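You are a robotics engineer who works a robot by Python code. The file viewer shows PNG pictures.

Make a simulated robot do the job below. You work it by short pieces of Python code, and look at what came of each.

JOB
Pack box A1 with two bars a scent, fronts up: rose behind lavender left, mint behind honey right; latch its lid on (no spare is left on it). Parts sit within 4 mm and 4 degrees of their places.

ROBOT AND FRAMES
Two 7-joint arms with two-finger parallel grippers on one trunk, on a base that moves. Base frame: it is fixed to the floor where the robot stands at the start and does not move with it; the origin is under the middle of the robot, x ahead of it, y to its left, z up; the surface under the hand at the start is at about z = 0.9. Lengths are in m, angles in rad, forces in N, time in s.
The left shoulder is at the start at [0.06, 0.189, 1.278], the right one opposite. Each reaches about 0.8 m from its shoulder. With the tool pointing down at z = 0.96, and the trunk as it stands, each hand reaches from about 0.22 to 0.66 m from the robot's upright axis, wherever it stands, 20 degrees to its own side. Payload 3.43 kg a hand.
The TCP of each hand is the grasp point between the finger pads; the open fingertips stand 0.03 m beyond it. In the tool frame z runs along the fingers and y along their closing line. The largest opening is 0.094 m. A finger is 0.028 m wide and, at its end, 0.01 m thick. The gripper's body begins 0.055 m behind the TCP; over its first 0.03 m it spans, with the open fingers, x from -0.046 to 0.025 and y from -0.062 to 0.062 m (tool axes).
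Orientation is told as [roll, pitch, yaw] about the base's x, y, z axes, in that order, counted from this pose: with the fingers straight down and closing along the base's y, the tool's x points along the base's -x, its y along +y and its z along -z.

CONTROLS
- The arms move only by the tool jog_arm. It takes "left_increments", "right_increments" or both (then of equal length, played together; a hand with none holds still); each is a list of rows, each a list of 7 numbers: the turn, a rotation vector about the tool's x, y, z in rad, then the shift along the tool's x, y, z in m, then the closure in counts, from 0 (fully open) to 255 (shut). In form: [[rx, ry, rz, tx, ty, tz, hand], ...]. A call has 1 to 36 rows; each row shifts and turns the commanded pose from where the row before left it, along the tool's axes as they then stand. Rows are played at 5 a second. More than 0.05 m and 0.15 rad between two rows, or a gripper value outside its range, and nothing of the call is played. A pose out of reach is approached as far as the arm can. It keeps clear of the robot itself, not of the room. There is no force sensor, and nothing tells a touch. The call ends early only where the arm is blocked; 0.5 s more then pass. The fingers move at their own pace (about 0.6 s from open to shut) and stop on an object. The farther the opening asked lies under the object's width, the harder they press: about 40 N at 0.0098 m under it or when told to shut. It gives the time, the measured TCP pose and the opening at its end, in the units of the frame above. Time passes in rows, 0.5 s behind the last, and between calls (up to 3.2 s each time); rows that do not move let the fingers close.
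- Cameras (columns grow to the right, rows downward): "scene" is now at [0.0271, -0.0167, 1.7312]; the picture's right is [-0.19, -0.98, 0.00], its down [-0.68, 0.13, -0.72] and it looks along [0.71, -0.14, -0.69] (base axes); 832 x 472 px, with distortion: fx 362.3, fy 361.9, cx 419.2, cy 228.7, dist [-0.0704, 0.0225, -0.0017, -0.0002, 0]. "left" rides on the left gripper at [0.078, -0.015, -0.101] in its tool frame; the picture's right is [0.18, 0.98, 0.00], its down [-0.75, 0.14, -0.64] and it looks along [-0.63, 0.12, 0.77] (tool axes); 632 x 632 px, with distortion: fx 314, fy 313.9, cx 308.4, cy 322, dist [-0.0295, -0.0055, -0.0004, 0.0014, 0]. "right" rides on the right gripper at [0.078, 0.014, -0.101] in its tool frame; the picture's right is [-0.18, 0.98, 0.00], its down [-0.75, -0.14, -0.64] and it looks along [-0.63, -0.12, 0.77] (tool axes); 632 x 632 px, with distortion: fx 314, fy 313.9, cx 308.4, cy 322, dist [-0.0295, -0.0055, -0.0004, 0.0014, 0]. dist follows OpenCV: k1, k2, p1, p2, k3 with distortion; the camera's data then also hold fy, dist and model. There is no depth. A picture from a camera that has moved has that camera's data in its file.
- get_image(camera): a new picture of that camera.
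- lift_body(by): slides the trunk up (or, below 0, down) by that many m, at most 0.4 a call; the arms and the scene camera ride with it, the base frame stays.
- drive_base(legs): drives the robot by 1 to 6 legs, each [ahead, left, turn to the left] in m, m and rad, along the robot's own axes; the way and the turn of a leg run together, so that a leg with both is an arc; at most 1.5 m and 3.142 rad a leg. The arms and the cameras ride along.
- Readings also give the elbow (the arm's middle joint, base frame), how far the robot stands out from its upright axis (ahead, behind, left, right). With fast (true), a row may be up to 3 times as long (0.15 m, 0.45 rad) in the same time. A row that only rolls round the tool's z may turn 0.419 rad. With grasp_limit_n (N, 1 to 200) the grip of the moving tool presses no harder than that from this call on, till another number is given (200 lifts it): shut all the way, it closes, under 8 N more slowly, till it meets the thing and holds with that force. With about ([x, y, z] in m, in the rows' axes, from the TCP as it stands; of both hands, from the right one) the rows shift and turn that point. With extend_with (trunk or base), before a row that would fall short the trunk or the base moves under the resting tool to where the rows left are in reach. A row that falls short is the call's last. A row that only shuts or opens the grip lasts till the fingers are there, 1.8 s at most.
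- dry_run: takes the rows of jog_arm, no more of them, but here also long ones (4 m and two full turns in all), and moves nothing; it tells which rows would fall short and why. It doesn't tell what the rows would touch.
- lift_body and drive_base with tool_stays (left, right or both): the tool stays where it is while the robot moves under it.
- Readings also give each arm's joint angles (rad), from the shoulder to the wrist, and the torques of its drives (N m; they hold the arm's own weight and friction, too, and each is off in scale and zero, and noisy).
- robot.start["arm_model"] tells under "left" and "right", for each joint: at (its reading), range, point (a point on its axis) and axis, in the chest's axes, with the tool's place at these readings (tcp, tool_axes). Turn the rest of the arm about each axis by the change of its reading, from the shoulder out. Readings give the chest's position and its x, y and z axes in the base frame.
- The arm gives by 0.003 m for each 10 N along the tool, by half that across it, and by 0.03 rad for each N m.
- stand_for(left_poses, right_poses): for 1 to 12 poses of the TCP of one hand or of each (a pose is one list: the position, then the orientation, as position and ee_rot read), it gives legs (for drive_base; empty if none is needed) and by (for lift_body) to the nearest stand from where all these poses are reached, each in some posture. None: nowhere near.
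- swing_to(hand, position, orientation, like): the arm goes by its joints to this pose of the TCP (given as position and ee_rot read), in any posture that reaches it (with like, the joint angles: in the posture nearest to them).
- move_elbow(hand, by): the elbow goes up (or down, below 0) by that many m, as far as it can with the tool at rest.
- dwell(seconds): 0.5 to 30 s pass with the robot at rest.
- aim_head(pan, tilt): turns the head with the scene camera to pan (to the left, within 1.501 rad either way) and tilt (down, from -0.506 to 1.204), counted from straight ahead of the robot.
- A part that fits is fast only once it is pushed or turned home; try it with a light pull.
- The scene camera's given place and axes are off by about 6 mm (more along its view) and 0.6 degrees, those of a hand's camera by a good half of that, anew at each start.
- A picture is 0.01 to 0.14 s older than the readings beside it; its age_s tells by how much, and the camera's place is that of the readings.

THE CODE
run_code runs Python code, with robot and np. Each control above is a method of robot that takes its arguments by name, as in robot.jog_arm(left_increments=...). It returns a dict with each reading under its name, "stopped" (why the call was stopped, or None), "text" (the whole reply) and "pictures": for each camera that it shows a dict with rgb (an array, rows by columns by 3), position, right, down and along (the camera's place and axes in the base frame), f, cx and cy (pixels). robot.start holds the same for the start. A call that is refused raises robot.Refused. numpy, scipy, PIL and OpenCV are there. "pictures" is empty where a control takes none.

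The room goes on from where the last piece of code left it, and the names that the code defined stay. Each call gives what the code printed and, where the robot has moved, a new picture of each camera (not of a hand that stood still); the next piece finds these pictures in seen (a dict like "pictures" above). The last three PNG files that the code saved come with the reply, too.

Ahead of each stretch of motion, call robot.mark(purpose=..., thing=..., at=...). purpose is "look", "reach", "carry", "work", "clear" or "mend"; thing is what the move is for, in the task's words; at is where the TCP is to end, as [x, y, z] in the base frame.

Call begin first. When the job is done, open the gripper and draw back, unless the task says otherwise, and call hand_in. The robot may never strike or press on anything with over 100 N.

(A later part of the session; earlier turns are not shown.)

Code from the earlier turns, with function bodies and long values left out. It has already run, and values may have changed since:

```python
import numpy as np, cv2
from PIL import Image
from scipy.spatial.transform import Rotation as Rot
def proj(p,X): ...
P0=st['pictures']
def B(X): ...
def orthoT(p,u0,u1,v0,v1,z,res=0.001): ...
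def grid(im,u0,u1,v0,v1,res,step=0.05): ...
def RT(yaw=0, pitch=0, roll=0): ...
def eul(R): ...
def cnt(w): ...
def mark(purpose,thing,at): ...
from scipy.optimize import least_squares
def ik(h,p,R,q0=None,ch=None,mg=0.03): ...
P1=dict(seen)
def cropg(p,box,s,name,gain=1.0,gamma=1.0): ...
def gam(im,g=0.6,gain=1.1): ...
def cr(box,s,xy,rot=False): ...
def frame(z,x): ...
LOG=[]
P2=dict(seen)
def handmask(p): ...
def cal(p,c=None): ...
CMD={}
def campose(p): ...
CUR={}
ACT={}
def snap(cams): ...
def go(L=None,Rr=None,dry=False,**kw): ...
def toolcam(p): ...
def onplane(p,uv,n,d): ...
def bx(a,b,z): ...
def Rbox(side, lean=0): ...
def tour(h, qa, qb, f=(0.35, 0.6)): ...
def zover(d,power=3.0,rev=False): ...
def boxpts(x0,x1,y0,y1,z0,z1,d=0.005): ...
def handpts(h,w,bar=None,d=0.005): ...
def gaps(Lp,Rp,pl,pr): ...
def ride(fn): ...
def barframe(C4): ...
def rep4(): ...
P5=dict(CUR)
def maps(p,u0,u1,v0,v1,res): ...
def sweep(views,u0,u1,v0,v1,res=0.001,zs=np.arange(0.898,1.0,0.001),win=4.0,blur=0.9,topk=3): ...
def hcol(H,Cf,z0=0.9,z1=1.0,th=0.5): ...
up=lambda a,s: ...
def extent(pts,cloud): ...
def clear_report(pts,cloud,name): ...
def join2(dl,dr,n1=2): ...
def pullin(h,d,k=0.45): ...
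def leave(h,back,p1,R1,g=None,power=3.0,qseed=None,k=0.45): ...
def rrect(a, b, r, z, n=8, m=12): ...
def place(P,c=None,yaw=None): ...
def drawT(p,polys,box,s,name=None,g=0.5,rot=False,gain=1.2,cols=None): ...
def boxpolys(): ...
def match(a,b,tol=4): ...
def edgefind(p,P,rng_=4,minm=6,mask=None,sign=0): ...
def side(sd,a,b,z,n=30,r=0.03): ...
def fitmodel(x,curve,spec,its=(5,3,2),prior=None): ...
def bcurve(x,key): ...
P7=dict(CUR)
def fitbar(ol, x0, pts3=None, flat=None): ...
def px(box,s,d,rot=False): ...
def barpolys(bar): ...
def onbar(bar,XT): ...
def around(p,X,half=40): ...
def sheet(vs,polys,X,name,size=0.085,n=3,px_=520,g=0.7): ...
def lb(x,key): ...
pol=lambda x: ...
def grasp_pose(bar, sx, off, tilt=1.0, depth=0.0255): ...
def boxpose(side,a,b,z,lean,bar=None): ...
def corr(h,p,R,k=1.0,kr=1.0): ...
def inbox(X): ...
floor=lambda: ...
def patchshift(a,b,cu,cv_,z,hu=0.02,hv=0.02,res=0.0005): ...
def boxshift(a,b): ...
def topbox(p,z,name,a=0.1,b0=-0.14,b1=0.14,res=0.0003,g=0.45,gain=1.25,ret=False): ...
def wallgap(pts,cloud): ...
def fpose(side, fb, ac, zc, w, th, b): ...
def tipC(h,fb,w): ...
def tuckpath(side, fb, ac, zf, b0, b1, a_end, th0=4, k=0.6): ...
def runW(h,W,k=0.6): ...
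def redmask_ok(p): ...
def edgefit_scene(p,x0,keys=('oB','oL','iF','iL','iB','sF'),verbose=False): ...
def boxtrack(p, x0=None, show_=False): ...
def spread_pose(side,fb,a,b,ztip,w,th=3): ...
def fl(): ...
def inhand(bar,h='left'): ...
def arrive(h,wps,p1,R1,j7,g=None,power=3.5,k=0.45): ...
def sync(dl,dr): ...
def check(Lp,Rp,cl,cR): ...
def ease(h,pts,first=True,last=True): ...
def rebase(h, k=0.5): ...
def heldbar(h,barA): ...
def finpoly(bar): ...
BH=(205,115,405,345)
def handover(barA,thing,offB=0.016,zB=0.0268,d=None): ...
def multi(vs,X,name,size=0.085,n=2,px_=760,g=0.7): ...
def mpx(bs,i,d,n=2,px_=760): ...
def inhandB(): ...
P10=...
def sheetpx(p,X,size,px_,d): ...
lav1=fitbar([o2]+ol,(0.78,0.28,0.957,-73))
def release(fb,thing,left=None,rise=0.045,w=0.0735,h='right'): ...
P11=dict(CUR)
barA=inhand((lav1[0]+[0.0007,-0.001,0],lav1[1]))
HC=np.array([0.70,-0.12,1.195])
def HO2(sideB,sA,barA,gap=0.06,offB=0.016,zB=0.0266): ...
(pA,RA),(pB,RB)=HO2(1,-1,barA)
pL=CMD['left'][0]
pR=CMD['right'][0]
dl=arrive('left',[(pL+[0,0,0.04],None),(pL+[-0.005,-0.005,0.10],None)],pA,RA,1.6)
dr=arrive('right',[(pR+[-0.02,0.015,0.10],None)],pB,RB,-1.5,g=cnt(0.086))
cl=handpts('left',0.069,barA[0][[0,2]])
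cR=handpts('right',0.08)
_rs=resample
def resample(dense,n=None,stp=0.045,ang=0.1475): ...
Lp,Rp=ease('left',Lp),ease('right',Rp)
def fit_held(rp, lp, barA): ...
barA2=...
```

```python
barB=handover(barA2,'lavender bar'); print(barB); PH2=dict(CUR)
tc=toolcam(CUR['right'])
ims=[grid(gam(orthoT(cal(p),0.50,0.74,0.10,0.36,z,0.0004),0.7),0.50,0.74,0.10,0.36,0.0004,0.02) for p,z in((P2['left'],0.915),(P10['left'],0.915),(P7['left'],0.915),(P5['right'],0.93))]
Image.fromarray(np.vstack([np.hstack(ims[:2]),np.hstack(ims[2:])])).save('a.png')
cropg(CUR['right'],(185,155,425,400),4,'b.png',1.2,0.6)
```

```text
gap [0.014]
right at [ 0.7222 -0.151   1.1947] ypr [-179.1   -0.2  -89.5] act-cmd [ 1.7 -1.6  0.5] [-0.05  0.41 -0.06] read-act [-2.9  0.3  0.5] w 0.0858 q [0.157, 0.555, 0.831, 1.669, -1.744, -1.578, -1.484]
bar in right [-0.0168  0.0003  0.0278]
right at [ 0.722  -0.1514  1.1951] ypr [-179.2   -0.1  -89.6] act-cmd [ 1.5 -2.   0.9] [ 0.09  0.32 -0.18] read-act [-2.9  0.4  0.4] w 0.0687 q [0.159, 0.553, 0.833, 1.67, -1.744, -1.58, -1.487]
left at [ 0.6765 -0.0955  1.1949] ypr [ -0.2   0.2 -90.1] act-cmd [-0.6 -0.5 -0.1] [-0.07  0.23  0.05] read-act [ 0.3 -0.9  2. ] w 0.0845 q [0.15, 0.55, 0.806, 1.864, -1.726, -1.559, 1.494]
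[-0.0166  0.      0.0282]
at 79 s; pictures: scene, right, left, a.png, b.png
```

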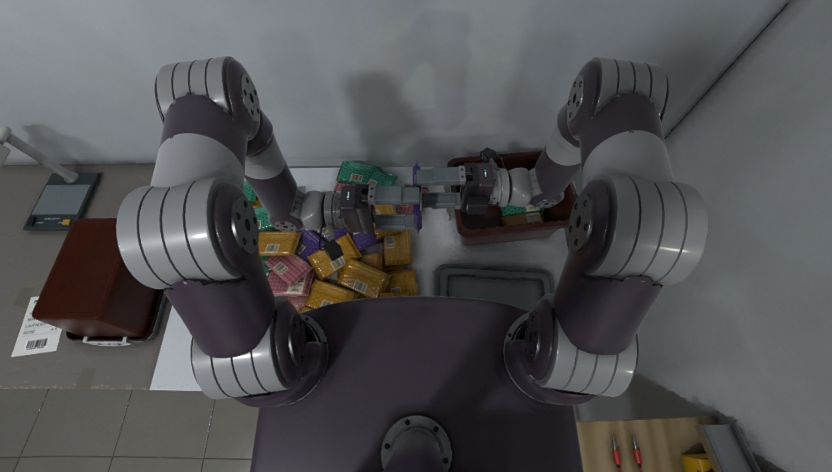

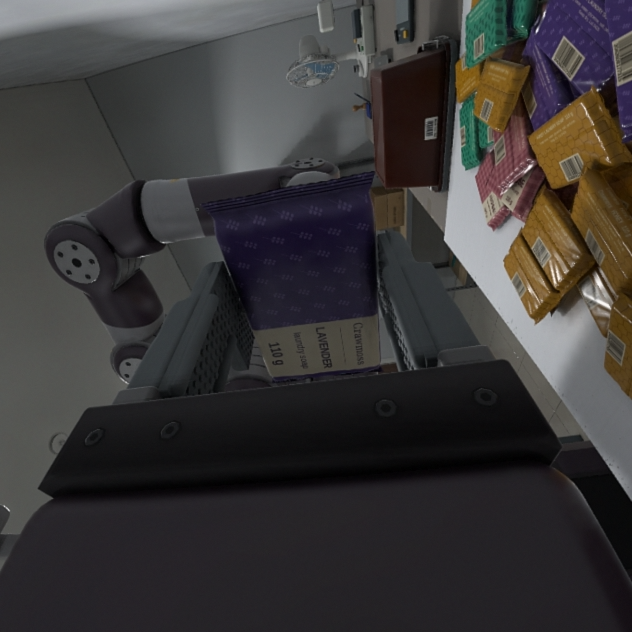

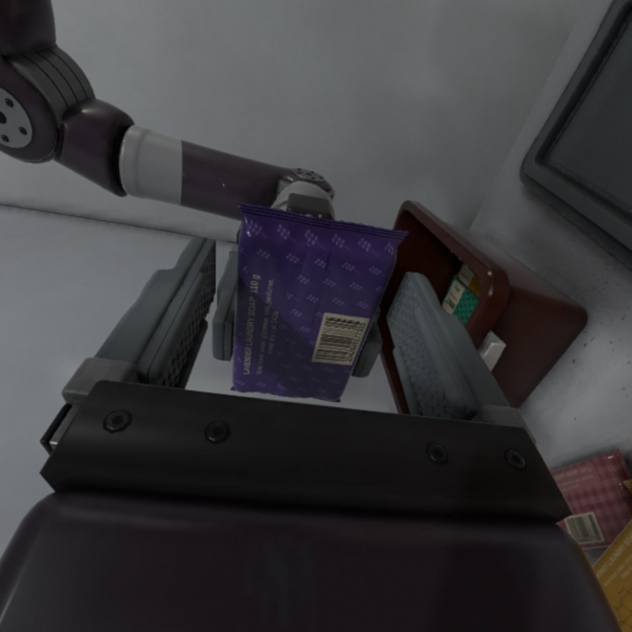

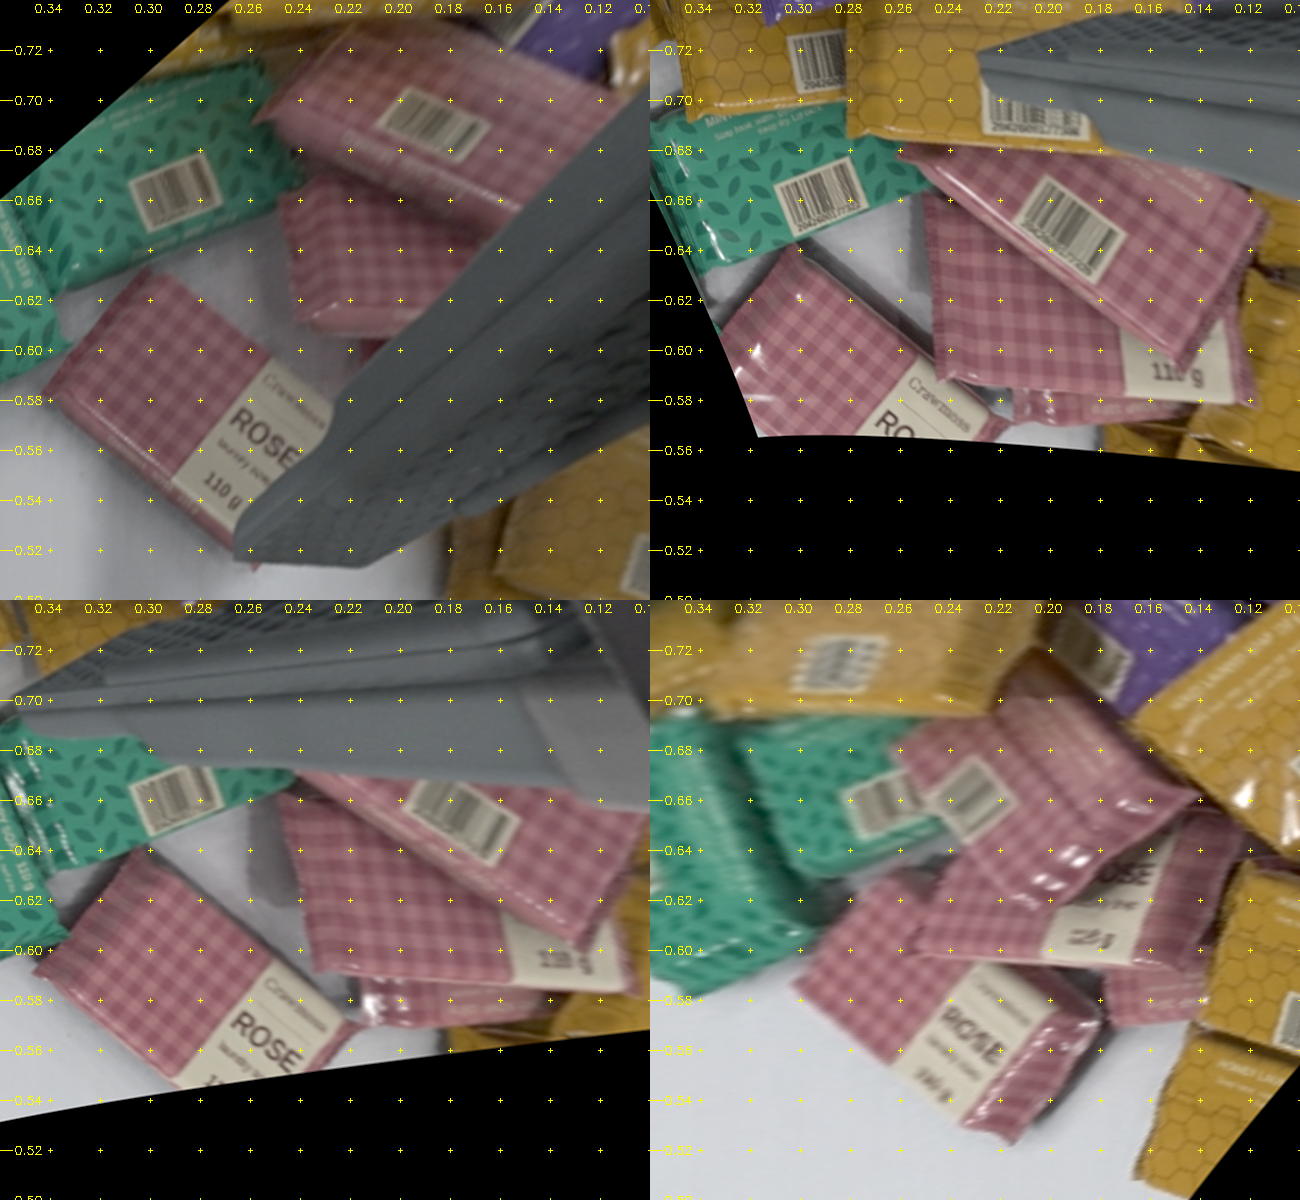

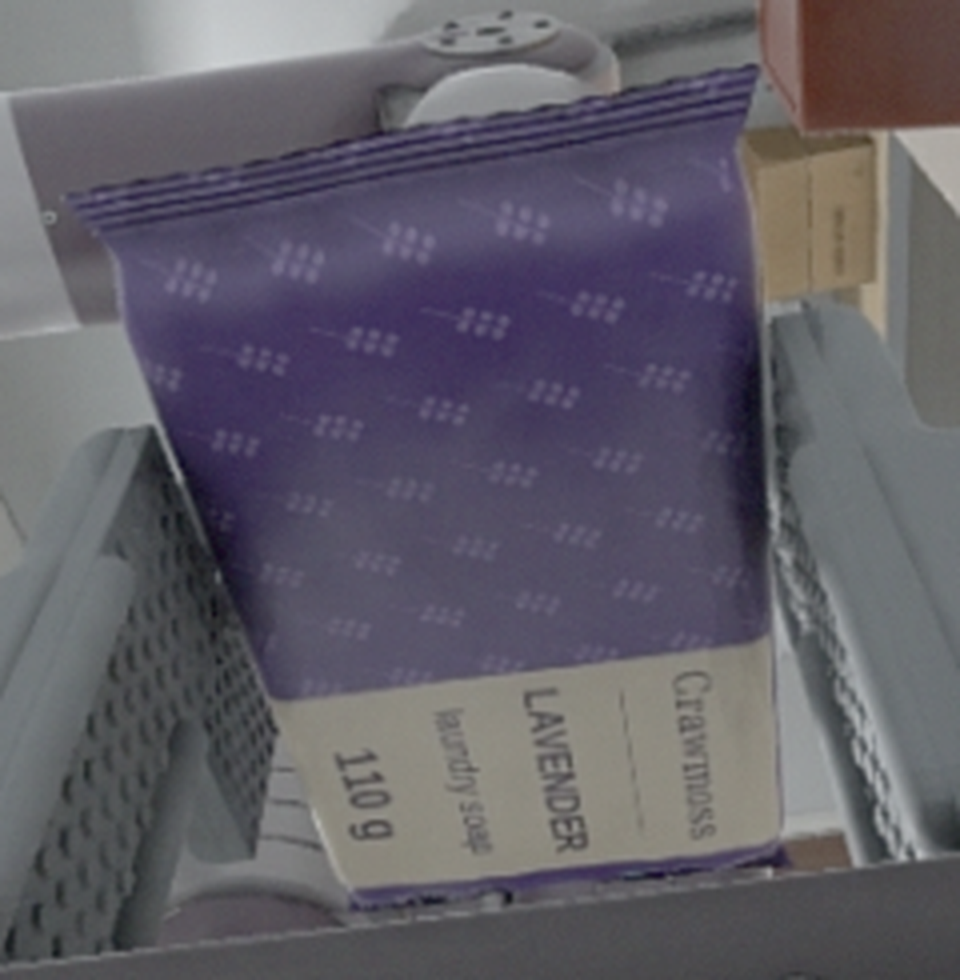

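```python
bb3=(185,155,425,400)
for z in(0.026,0.027,0.028): 
    c=onplane(tc,[cr(bb3,4,(65,195)),cr(bb3,4,(760,63))],[0,0,1],z); print(z,c,np.linalg.norm(c[0]-c[1]))
Lv=[p for p in LOG if p['cam']=='left']
VS=[P2['left'],P0['left'],P7['left'],P1['left']]; bs=multi(VS,np.array([0.576,0.279,0.91]),'a.png',size=0.09)
def tiltY(R,deg): return R@Rot.from_euler('y',deg,degrees=True).as_matrix()
for tl in(0,8,12):
    for z in(0.926,1.075):
        Rb=Rbox(1,3); R=tiltY(Rb,tl); p=bx(0.033,0.059,z)+Rb[:,0]*0.024-R[:,2]*0.027
        print(tl,z,p,np.round(R[:,2],2),ik('left',p,R,[-0.7,1.2,0.1,1,0,0.8,2.3],mg=0.04))
for rl in(-3,0,3):
    R=tiltY(RT(231,0,rl),8); print(rl,np.round(R[:,2],2),ik('left',[0.591,0.298,0.9355],R,[0.9,0.5,0.7,1.7,0,0.3,2.9]),ik('left',[0.591,0.298,1.03],R,[0.9,0.5,0.7,1.7,0,0.3,2.9]))
```

```text
0.026 [[ 0.042  -0.0336  0.026 ]
 [ 0.0416  0.0349  0.026 ]] 0.06847641167038857
0.027 [[ 0.0417 -0.034   0.027 ]
 [ 0.0413  0.035   0.027 ]] 0.06902335721683853
0.028 [[ 0.0414 -0.0344  0.028 ]
 [ 0.041   0.0351  0.028 ]] 0.06957030276328849
0 0.926 [ 0.8481 -0.3058  0.953 ] [ 0.05  0.01 -1.  ] (array([-0.7346,  1.7129, -0.194 ,  0.661 , -0.0489,  0.9199,  2.4307]), np.float64(0.0009272622347065568), np.float64(0.3777294896596851))
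0 1.075 [ 0.8481 -0.3058  1.102 ] [ 0.05  0.01 -1.  ] (array([-0.7345,  1.2738, -0.2084,  1.0908, -0.0484,  0.9199,  2.4294]), np.float64(0.0031497967669718986), np.float64(1.7422038464725023))
8 0.926 [ 0.8478 -0.302   0.9527] [ 0.07 -0.13 -0.99] (array([-0.6941,  1.4822,  0.066 ,  0.7796,  0.0967,  0.6796,  2.2866]), np.float64(1.3638650537576362e-05), np.float64(0.0026335070220257))
8 1.075 [ 0.8478 -0.302   1.1017] [ 0.07 -0.13 -0.99] (array([-0.6941,  1.0862,  0.0797,  1.0427,  0.0848,  0.7984,  2.3028]), np.float64(3.3807252642338766e-06), np.float64(0.0011690498571580344))
12 0.926 [ 0.8476 -0.3002  0.9524] [ 0.07 -0.2  -0.98] (array([-0.6726,  1.4217,  0.1224,  0.844 ,  0.2086,  0.5795,  2.1697]), np.float64(5.411055667070645e-06), np.float64(0.004084751420925734))
12 1.075 [ 0.8476 -0.3002  1.1014] [ 0.07 -0.2  -0.98] (array([-0.6727,  1.0369,  0.1166,  1.1047,  0.1754,  0.7071,  2.2111]), np.float64(8.070262049665029e-06), np.float64(0.003910214938920663))
-3 [ 0.05  0.14 -0.99] (array([ 0.8936,  0.6938,  0.9378,  1.6428,  0.1859, -0.2776,  2.9513]), np.float64(8.706225007449819e-06), np.float64(0.006259777824512188)) (array([ 0.8939,  0.4335,  0.7576,  1.97  ,  0.3072, -0.1677,  2.8268]), np.float64(6.7018635185524715e-06), np.float64(0.01443243878356277))
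0 [ 0.09  0.11 -0.99] (array([0.9324, 0.2784, 1.6281, 1.0843, 0.2764, 0.0128, 2.8228]), np.float64(0.00012202685705674933), np.float64(0.18518731009393255)) (array([0.9343, 0.0964, 1.2418, 1.637 , 0.2131, 0.0275, 2.8843]), np.float64(3.474590951056679e-05), np.float64(0.055112778134682607))
3 [ 0.13  0.08 -0.99] (array([0.9749, 0.2812, 1.6281, 1.0754, 1.1694, 0.0682, 1.8955]), np.float64(0.0004235072769828103), np.float64(0.29873164008802666)) (array([ 0.9758, -0.0464,  1.4408,  1.4894,  0.4788,  0.1384,  2.5885]), np.float64(4.0897930580836474e-05), np.float64(0.041937992197697886))
at 79 s; pictures: a.png
```

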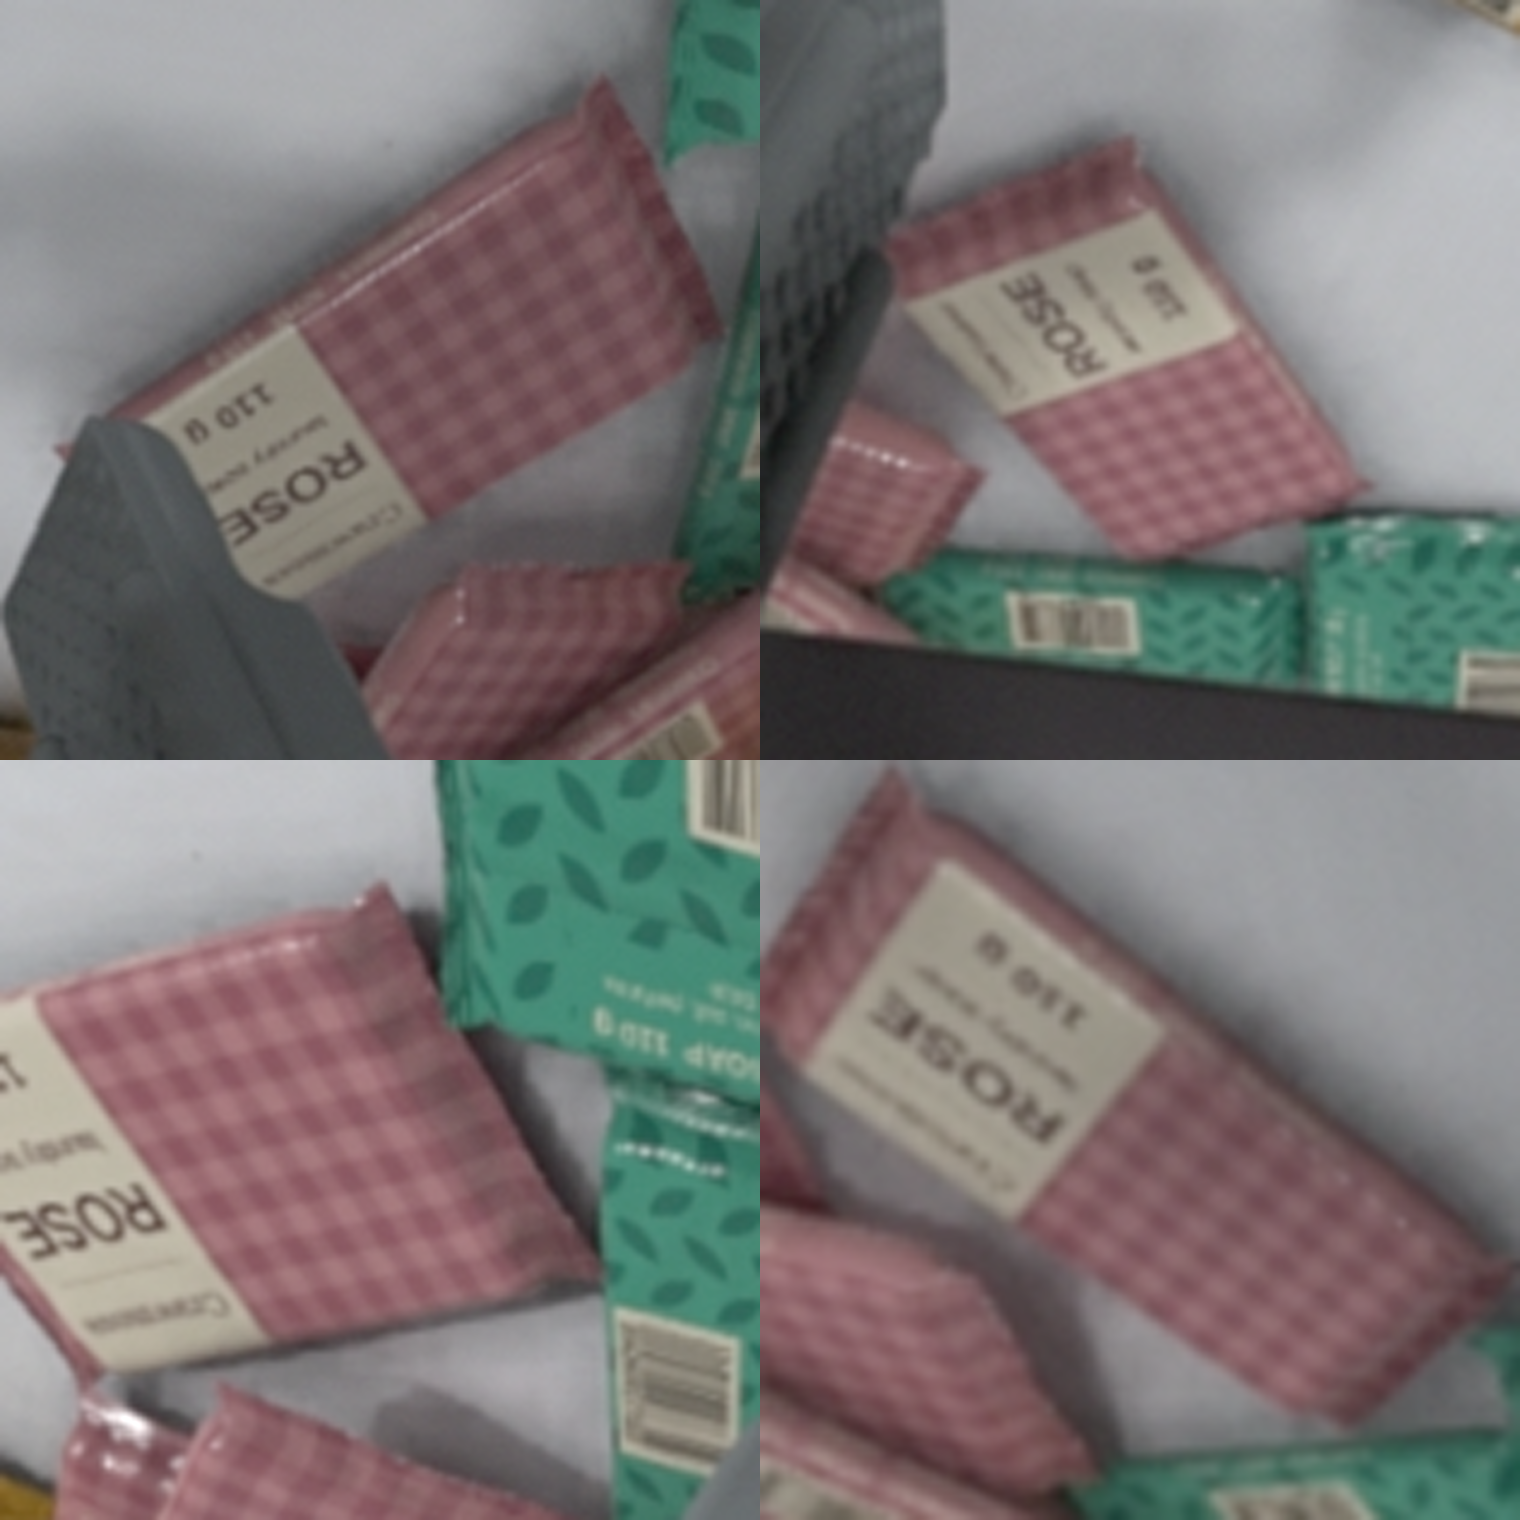

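```python
barB=np.array([-0.016,0,0.0277])
VS=[P11['scene'],P1['scene'],PH2['left'],P5['right']]; bs=multi(VS,np.array([0.855,-0.115,0.91]),'a.png',size=0.1)
ims=[grid(gam(orthoT(cal(P11['scene']),0.72,0.96,-0.24,0.0,z,0.0004),0.7),0.72,0.96,-0.24,0.0,0.0004,0.02) for z in(0.912,1.012)]
Image.fromarray(np.hstack(ims)).save('b.png')
```

```text
at 79 s; pictures: a.png, b.png
```

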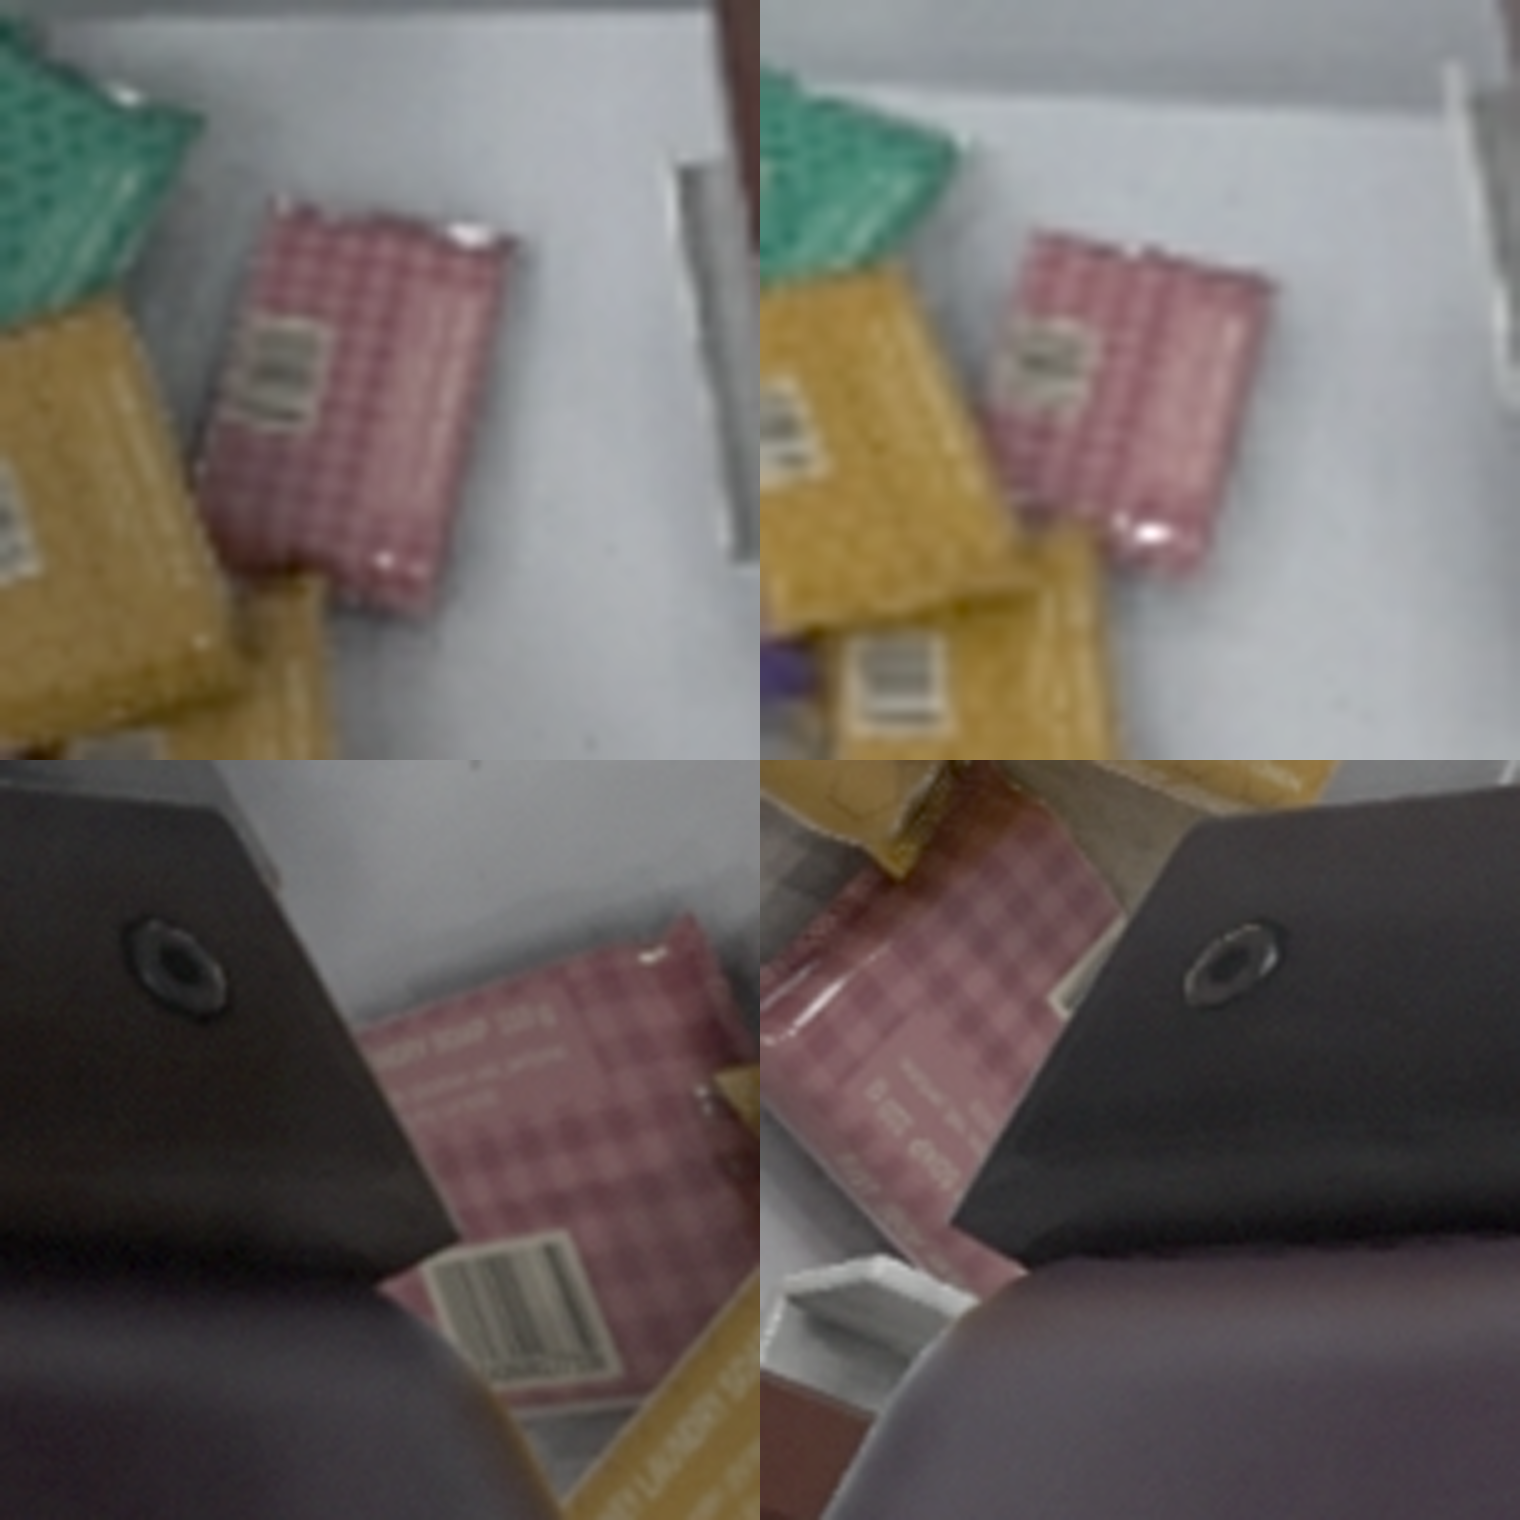

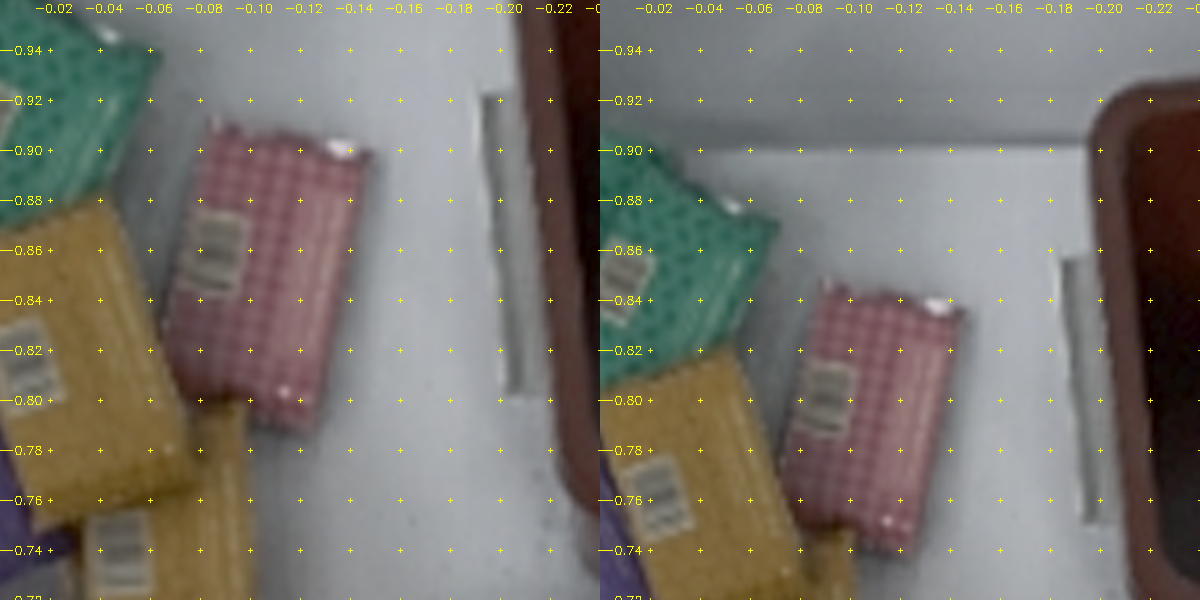

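```python
ol=[(VS[0],mpx(bs,0,dict(pp=(278,197),pm=(522,238),mm=(432,618),pi=(332,328),po=(250,316),mi=(312,435),mo=(228,420)))),(VS[2],mpx(bs,2,dict(mm=(692,913),mi=(570,1228),pi=(420,1265),mo=(622,1375))))]
rose3=fitbar(ol,(0.852,-0.104,0.909,-11),flat=0.9085)
pgL,RgL=grasp_pose(rose3,-1,0.023,depth=0.0268); print(pgL,eul(RgL))
for h in('left','right'): rebase(h,0.5)
ph,Rh=boxpose(1,-0.033,0.062,1.075,-4)
Lp,Rp=join2(leave('left',0.035,pgL+[0,0,0.135],RgL),leave('right',0.02,ph,Rh))
cl=handpts('left',0.084); cR=handpts('right',0.069,barB[[0,2]])
print(check(Lp,Rp,cl,cR))
```

```text
bar [ 0.8517 -0.1041  0.9084] yaw a -11.5 slope a,b [0. 0.] res 0.9 0.37
[ 0.8742 -0.1087  0.9352] [-11.4785  -0.0049   0.0072]
left q1 [-0.3745  0.9137  0.2629  1.2607 -0.0004  0.7037  0.1738] 0.0 0.01
right q1 [-0.0231  0.5299  0.4117  1.7487 -0.0102  0.5207 -1.6355] 0.0 0.0
gaps [0.018 0.045 0.032 0.027 0.03  0.04  0.055 0.077 0.107 0.145 0.188 0.209 0.228 0.243 0.252 0.256 0.255 0.248 0.235 0.22  0.203 0.174 0.143 0.109
 0.073]
L min z [1.138 1.138 1.138 1.138 1.138 1.137 1.136 1.134 1.133 1.132 1.13  1.128 1.126 1.122 1.117 1.112 1.108 1.104 1.099 1.093 1.085 1.076 1.065 1.053
 1.04 ] max u 0.927 v -0.168 0.171
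R min z [1.145 1.145 1.145 1.145 1.145 1.145 1.145 1.145 1.145 1.144 1.142 1.14  1.138 1.136 1.133 1.129 1.125 1.121 1.116 1.109 1.104 1.098 1.092 1.082
 1.065] max u 0.871 v -0.457 -0.114
wall [9000. 9000. 9000. 9000. 9000. 9000. 9000. 9000. 9000. 9000. 9000. 9000. 9000. 9000. 9000. 9000. 9000. 9000. 9000. 9000. 9000. 9000. 9000. 9000.
 9000.]
25 every row is in reach
True
at 79 s; pictures: scene
```

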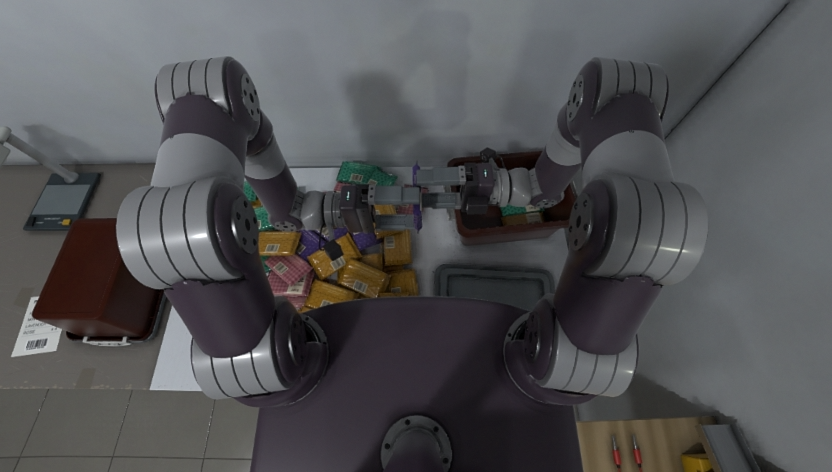

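```python
Lp,Rp=join2(leave('left',0.045,pgL+[0,0,0.135],RgL),leave('right',0.03,ph,Rh))
gp=gaps(Lp,Rp,cl,cR); print(gp)
if gp[1:].min()>0.033 and go(Lp,Rp,dry=True):
    mark('carry','lavender bar',ph); go(ease('left',Lp,False),ease('right',Rp,False)); snap(['scene']); P12=dict(CUR)
    BOX=boxtrack(CUR['scene'])
    sheet([CUR['left']],barpolys(rose3),rose3[0],'a.png',n=1,px_=1000,size=0.12)
    drawT(CUR['right'],fl(),(0,0,632,440),2.4,'b.png',g=0.45)
```

```text
left q1 [-0.3745  0.9137  0.2629  1.2607 -0.0004  0.7037  0.1738] 0.0 0.01
right q1 [-0.0231  0.5299  0.4117  1.7487 -0.0102  0.5207 -1.6355] 0.0 0.0
[0.028 0.065 0.051 0.045 0.047 0.056 0.071 0.095 0.126 0.165 0.204 0.224 0.245 0.26  0.268 0.272 0.269 0.26  0.246 0.229 0.211 0.182 0.149 0.112
 0.073]
25 every row is in reach
left at [ 0.8737 -0.1105  1.0697] ypr [-11.2  -0.3   0.1] act-cmd [-0.6 -1.8 -0.5] [ 0.08 -0.28  0.27] read-act [ 0.7 -0.6  0.4] w 0.0845 q [-0.382, 0.916, 0.274, 1.269, -0.005, 0.679, 0.19]
right at [ 0.7843 -0.3003  1.101 ] ypr [95.7  0.2  4. ] act-cmd [-0.4  0.6 -1.6] [-0.16 -0.03  0.11] read-act [-0.5  1.4  1.3] w 0.0686 q [-0.028, 0.55, 0.398, 1.773, -0.016, 0.487, -1.628]
box [ 0.822  -0.3434] 5.81 med 6.0
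at 84 s; pictures: scene, right, left, a.png, b.png
```

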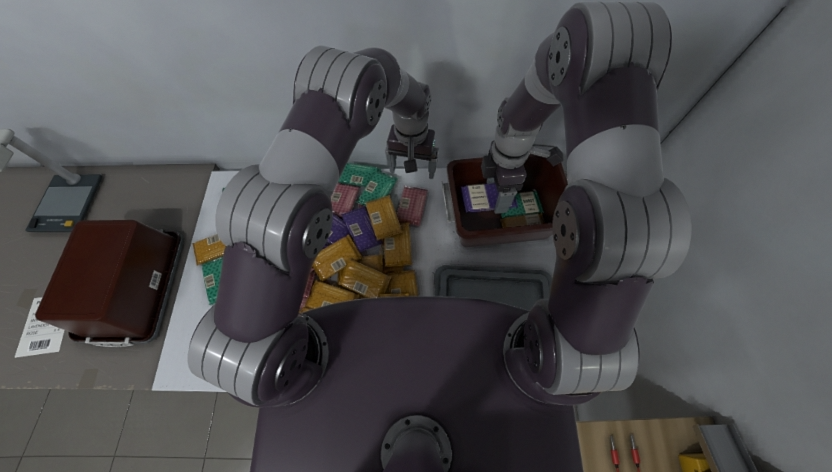

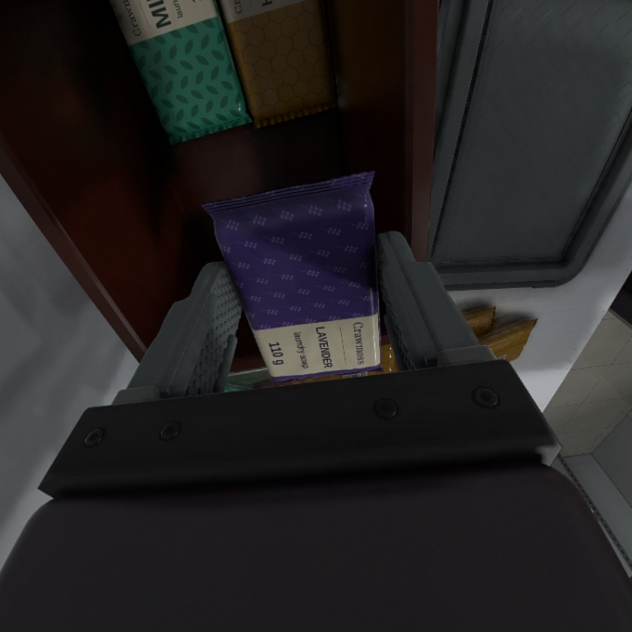

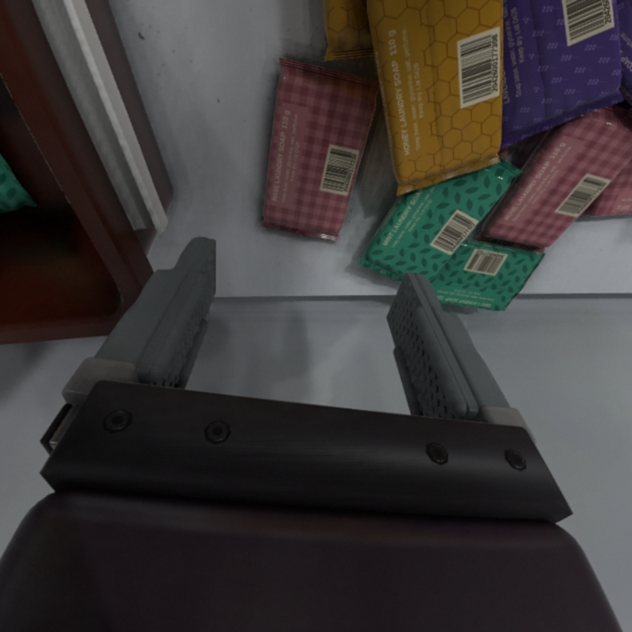

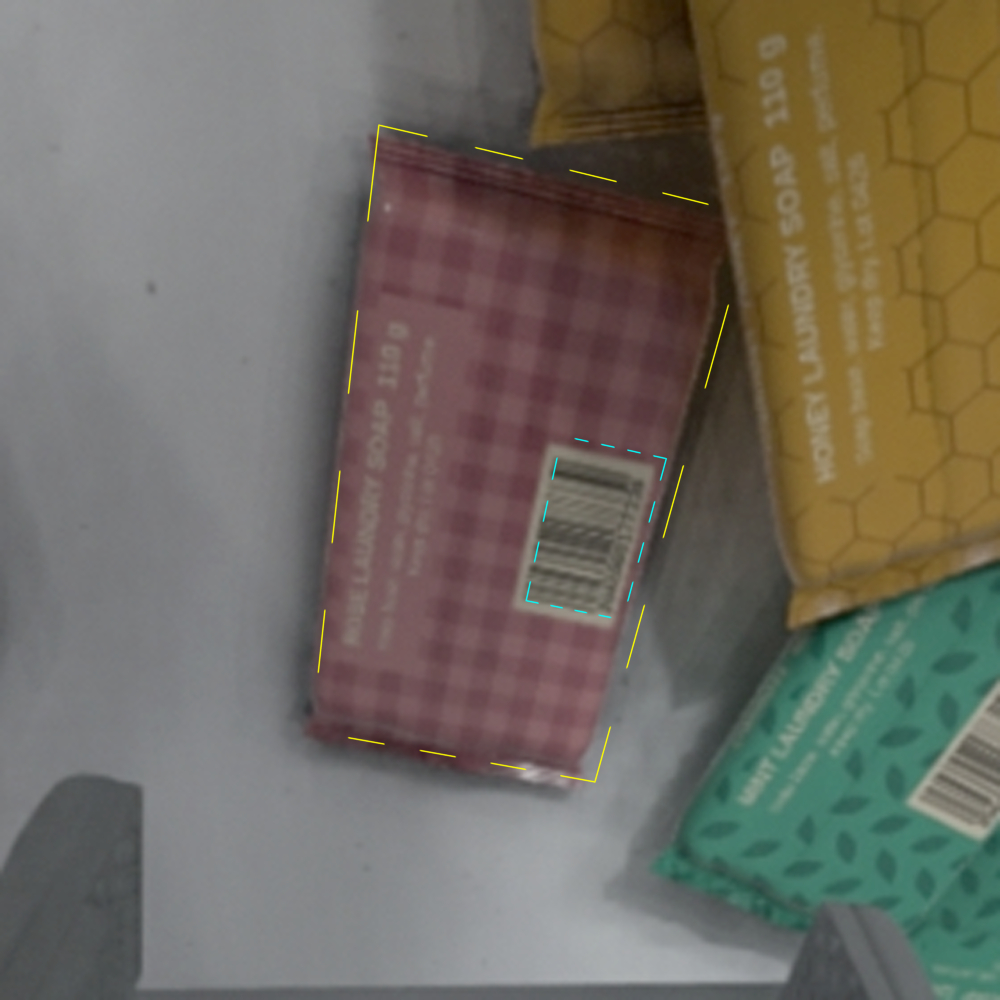

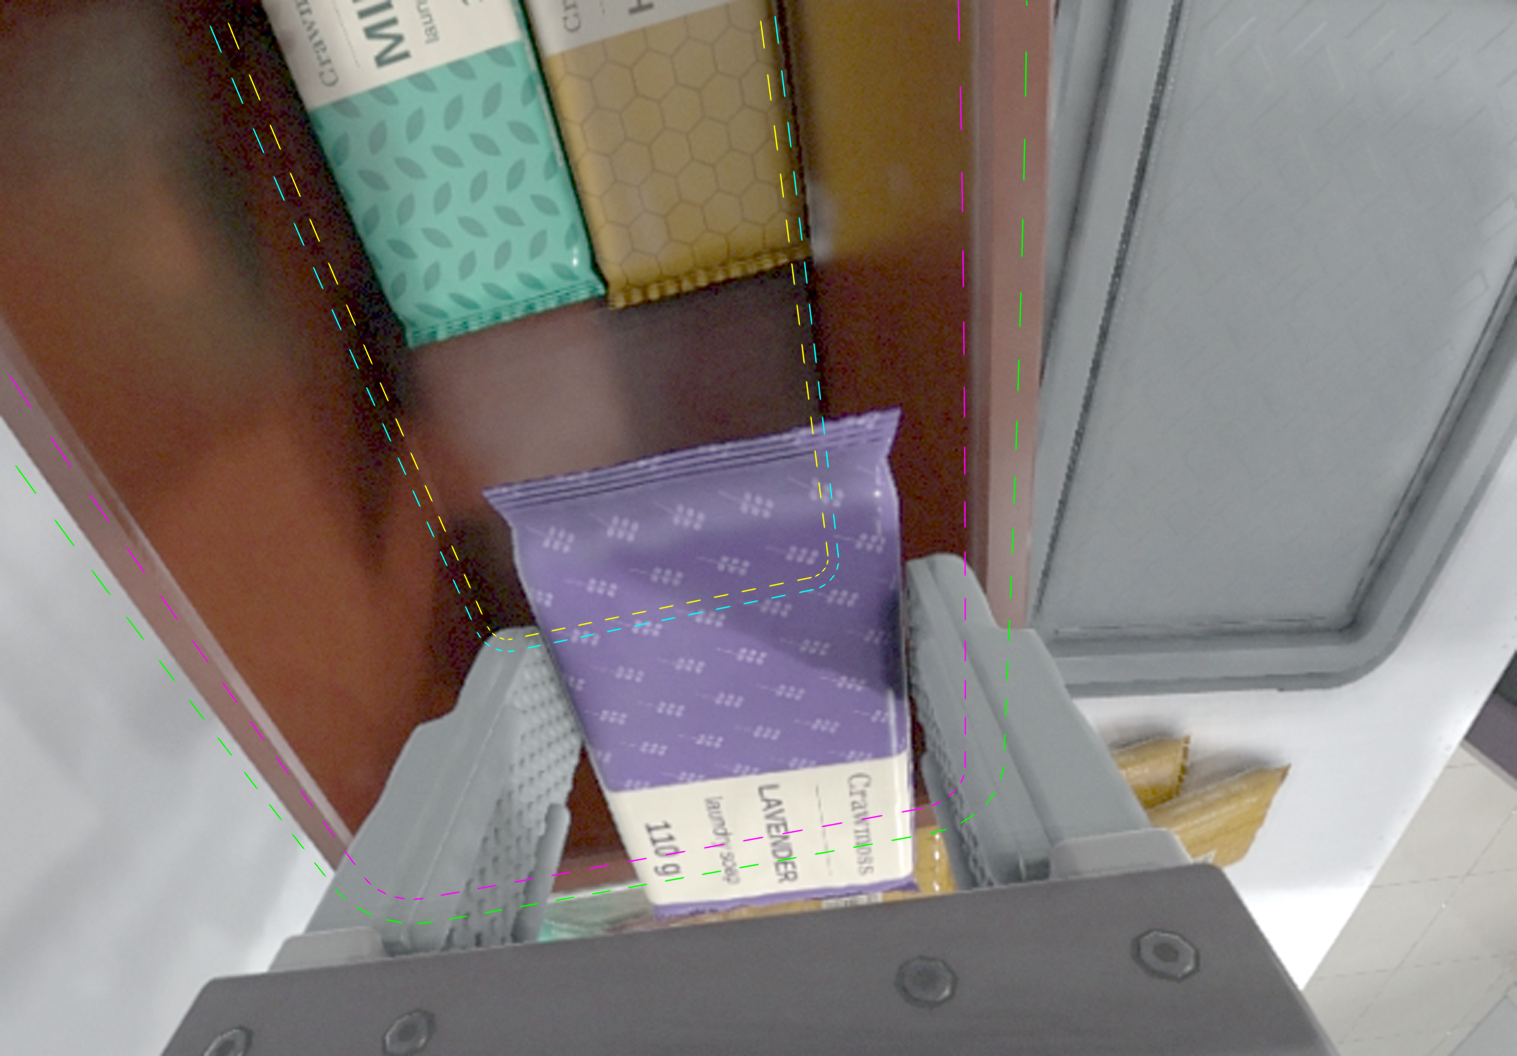

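```python
def barmask(p,bar):
    m=handmask(p); pa,Ra=campose(p); P=np.array([[bar[0]+x,y,bar[2]+z] for x in(-.061,.061) for y in(-.038,.038) for z in(-.009,.009)])@Ra.T+pa
    cv2.fillConvexPoly(m,cv2.convexHull(proj(cal(p),B(P)).astype('i4')),0); return m
def boxfit_hand(p,keys,bar=None,its=(12,5,2.5),freez=True):
    m=handmask(p) if bar is None else barmask(p,bar); q=cal(p)
    def cur(x,key): return place(side(key[1],0.1037,0.1423,1.0349+x[3],n=60,r=0.024),x[:2],np.degrees(x[2]))
    x=np.r_[BOX['c'],np.radians(BOX['yaw']),0]; x0=x.copy()
    for rg in its:
        E=[(k,edgefind(p,cur(x,k),rg,12,m)) for k in keys]; E=[e for e in E if len(e[1])>2]
        def f(x,parts=False):
            r=[np.einsum('ij,ij->i',proj(q,B(cur(x,k)[[e[0] for e in es]]))-np.array([e[1] for e in es]),np.array([e[2] for e in es])) for k,es in E]
            return r if parts else np.concatenate(r+[(x[:2]-x0[:2])/0.01,[x[3]/0.0005]])
        x=least_squares(f,x,loss='cauchy',f_scale=0.7,x_scale=0.001).x
    print([(k,len(es),round(float(np.median(r)),1),round(float(np.median(abs(r))),1)) for (k,es),r in zip(E,f(x,True))],x[:2],round(np.degrees(x[2]),2),'dz',round(x[3]*1e3,1))
    return dict(c=x[:2],yaw=np.degrees(x[2]))
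BOX=boxfit_hand(P12['right'],['oF','oB','oL'],barB)
drawT(CUR['right'],fl(),(0,0,632,440),2.4,'b.png',g=0.45)
Image.fromarray(topbox(CUR['right'],0.9115,None,b0=-0.08,b1=0.06,res=0.0002)).save('c.png')
o2=(P12['left'],sheetpx(P12['left'],rose3[0],0.12,1000,dict(mm=(368,134),pm=(304,737),pp=(580,790),mi=(550,443),mo=(655,466),po=(612,627),pi=(514,607))))
rose3=fitbar([o2],(0.852,-0.104,0.909,-11),flat=0.9085)
```

```text
[('oF', 8, 0.0, 0.5), ('oB', 31, 0.0, 0.0)] [ 0.8181 -0.3436] 5.63 dz 0.0
bar [ 0.853  -0.1064  0.9085] yaw a -11.7 slope a,b [0. 0.] res 0.6 0.22
at 84 s; pictures: b.png, c.png
```

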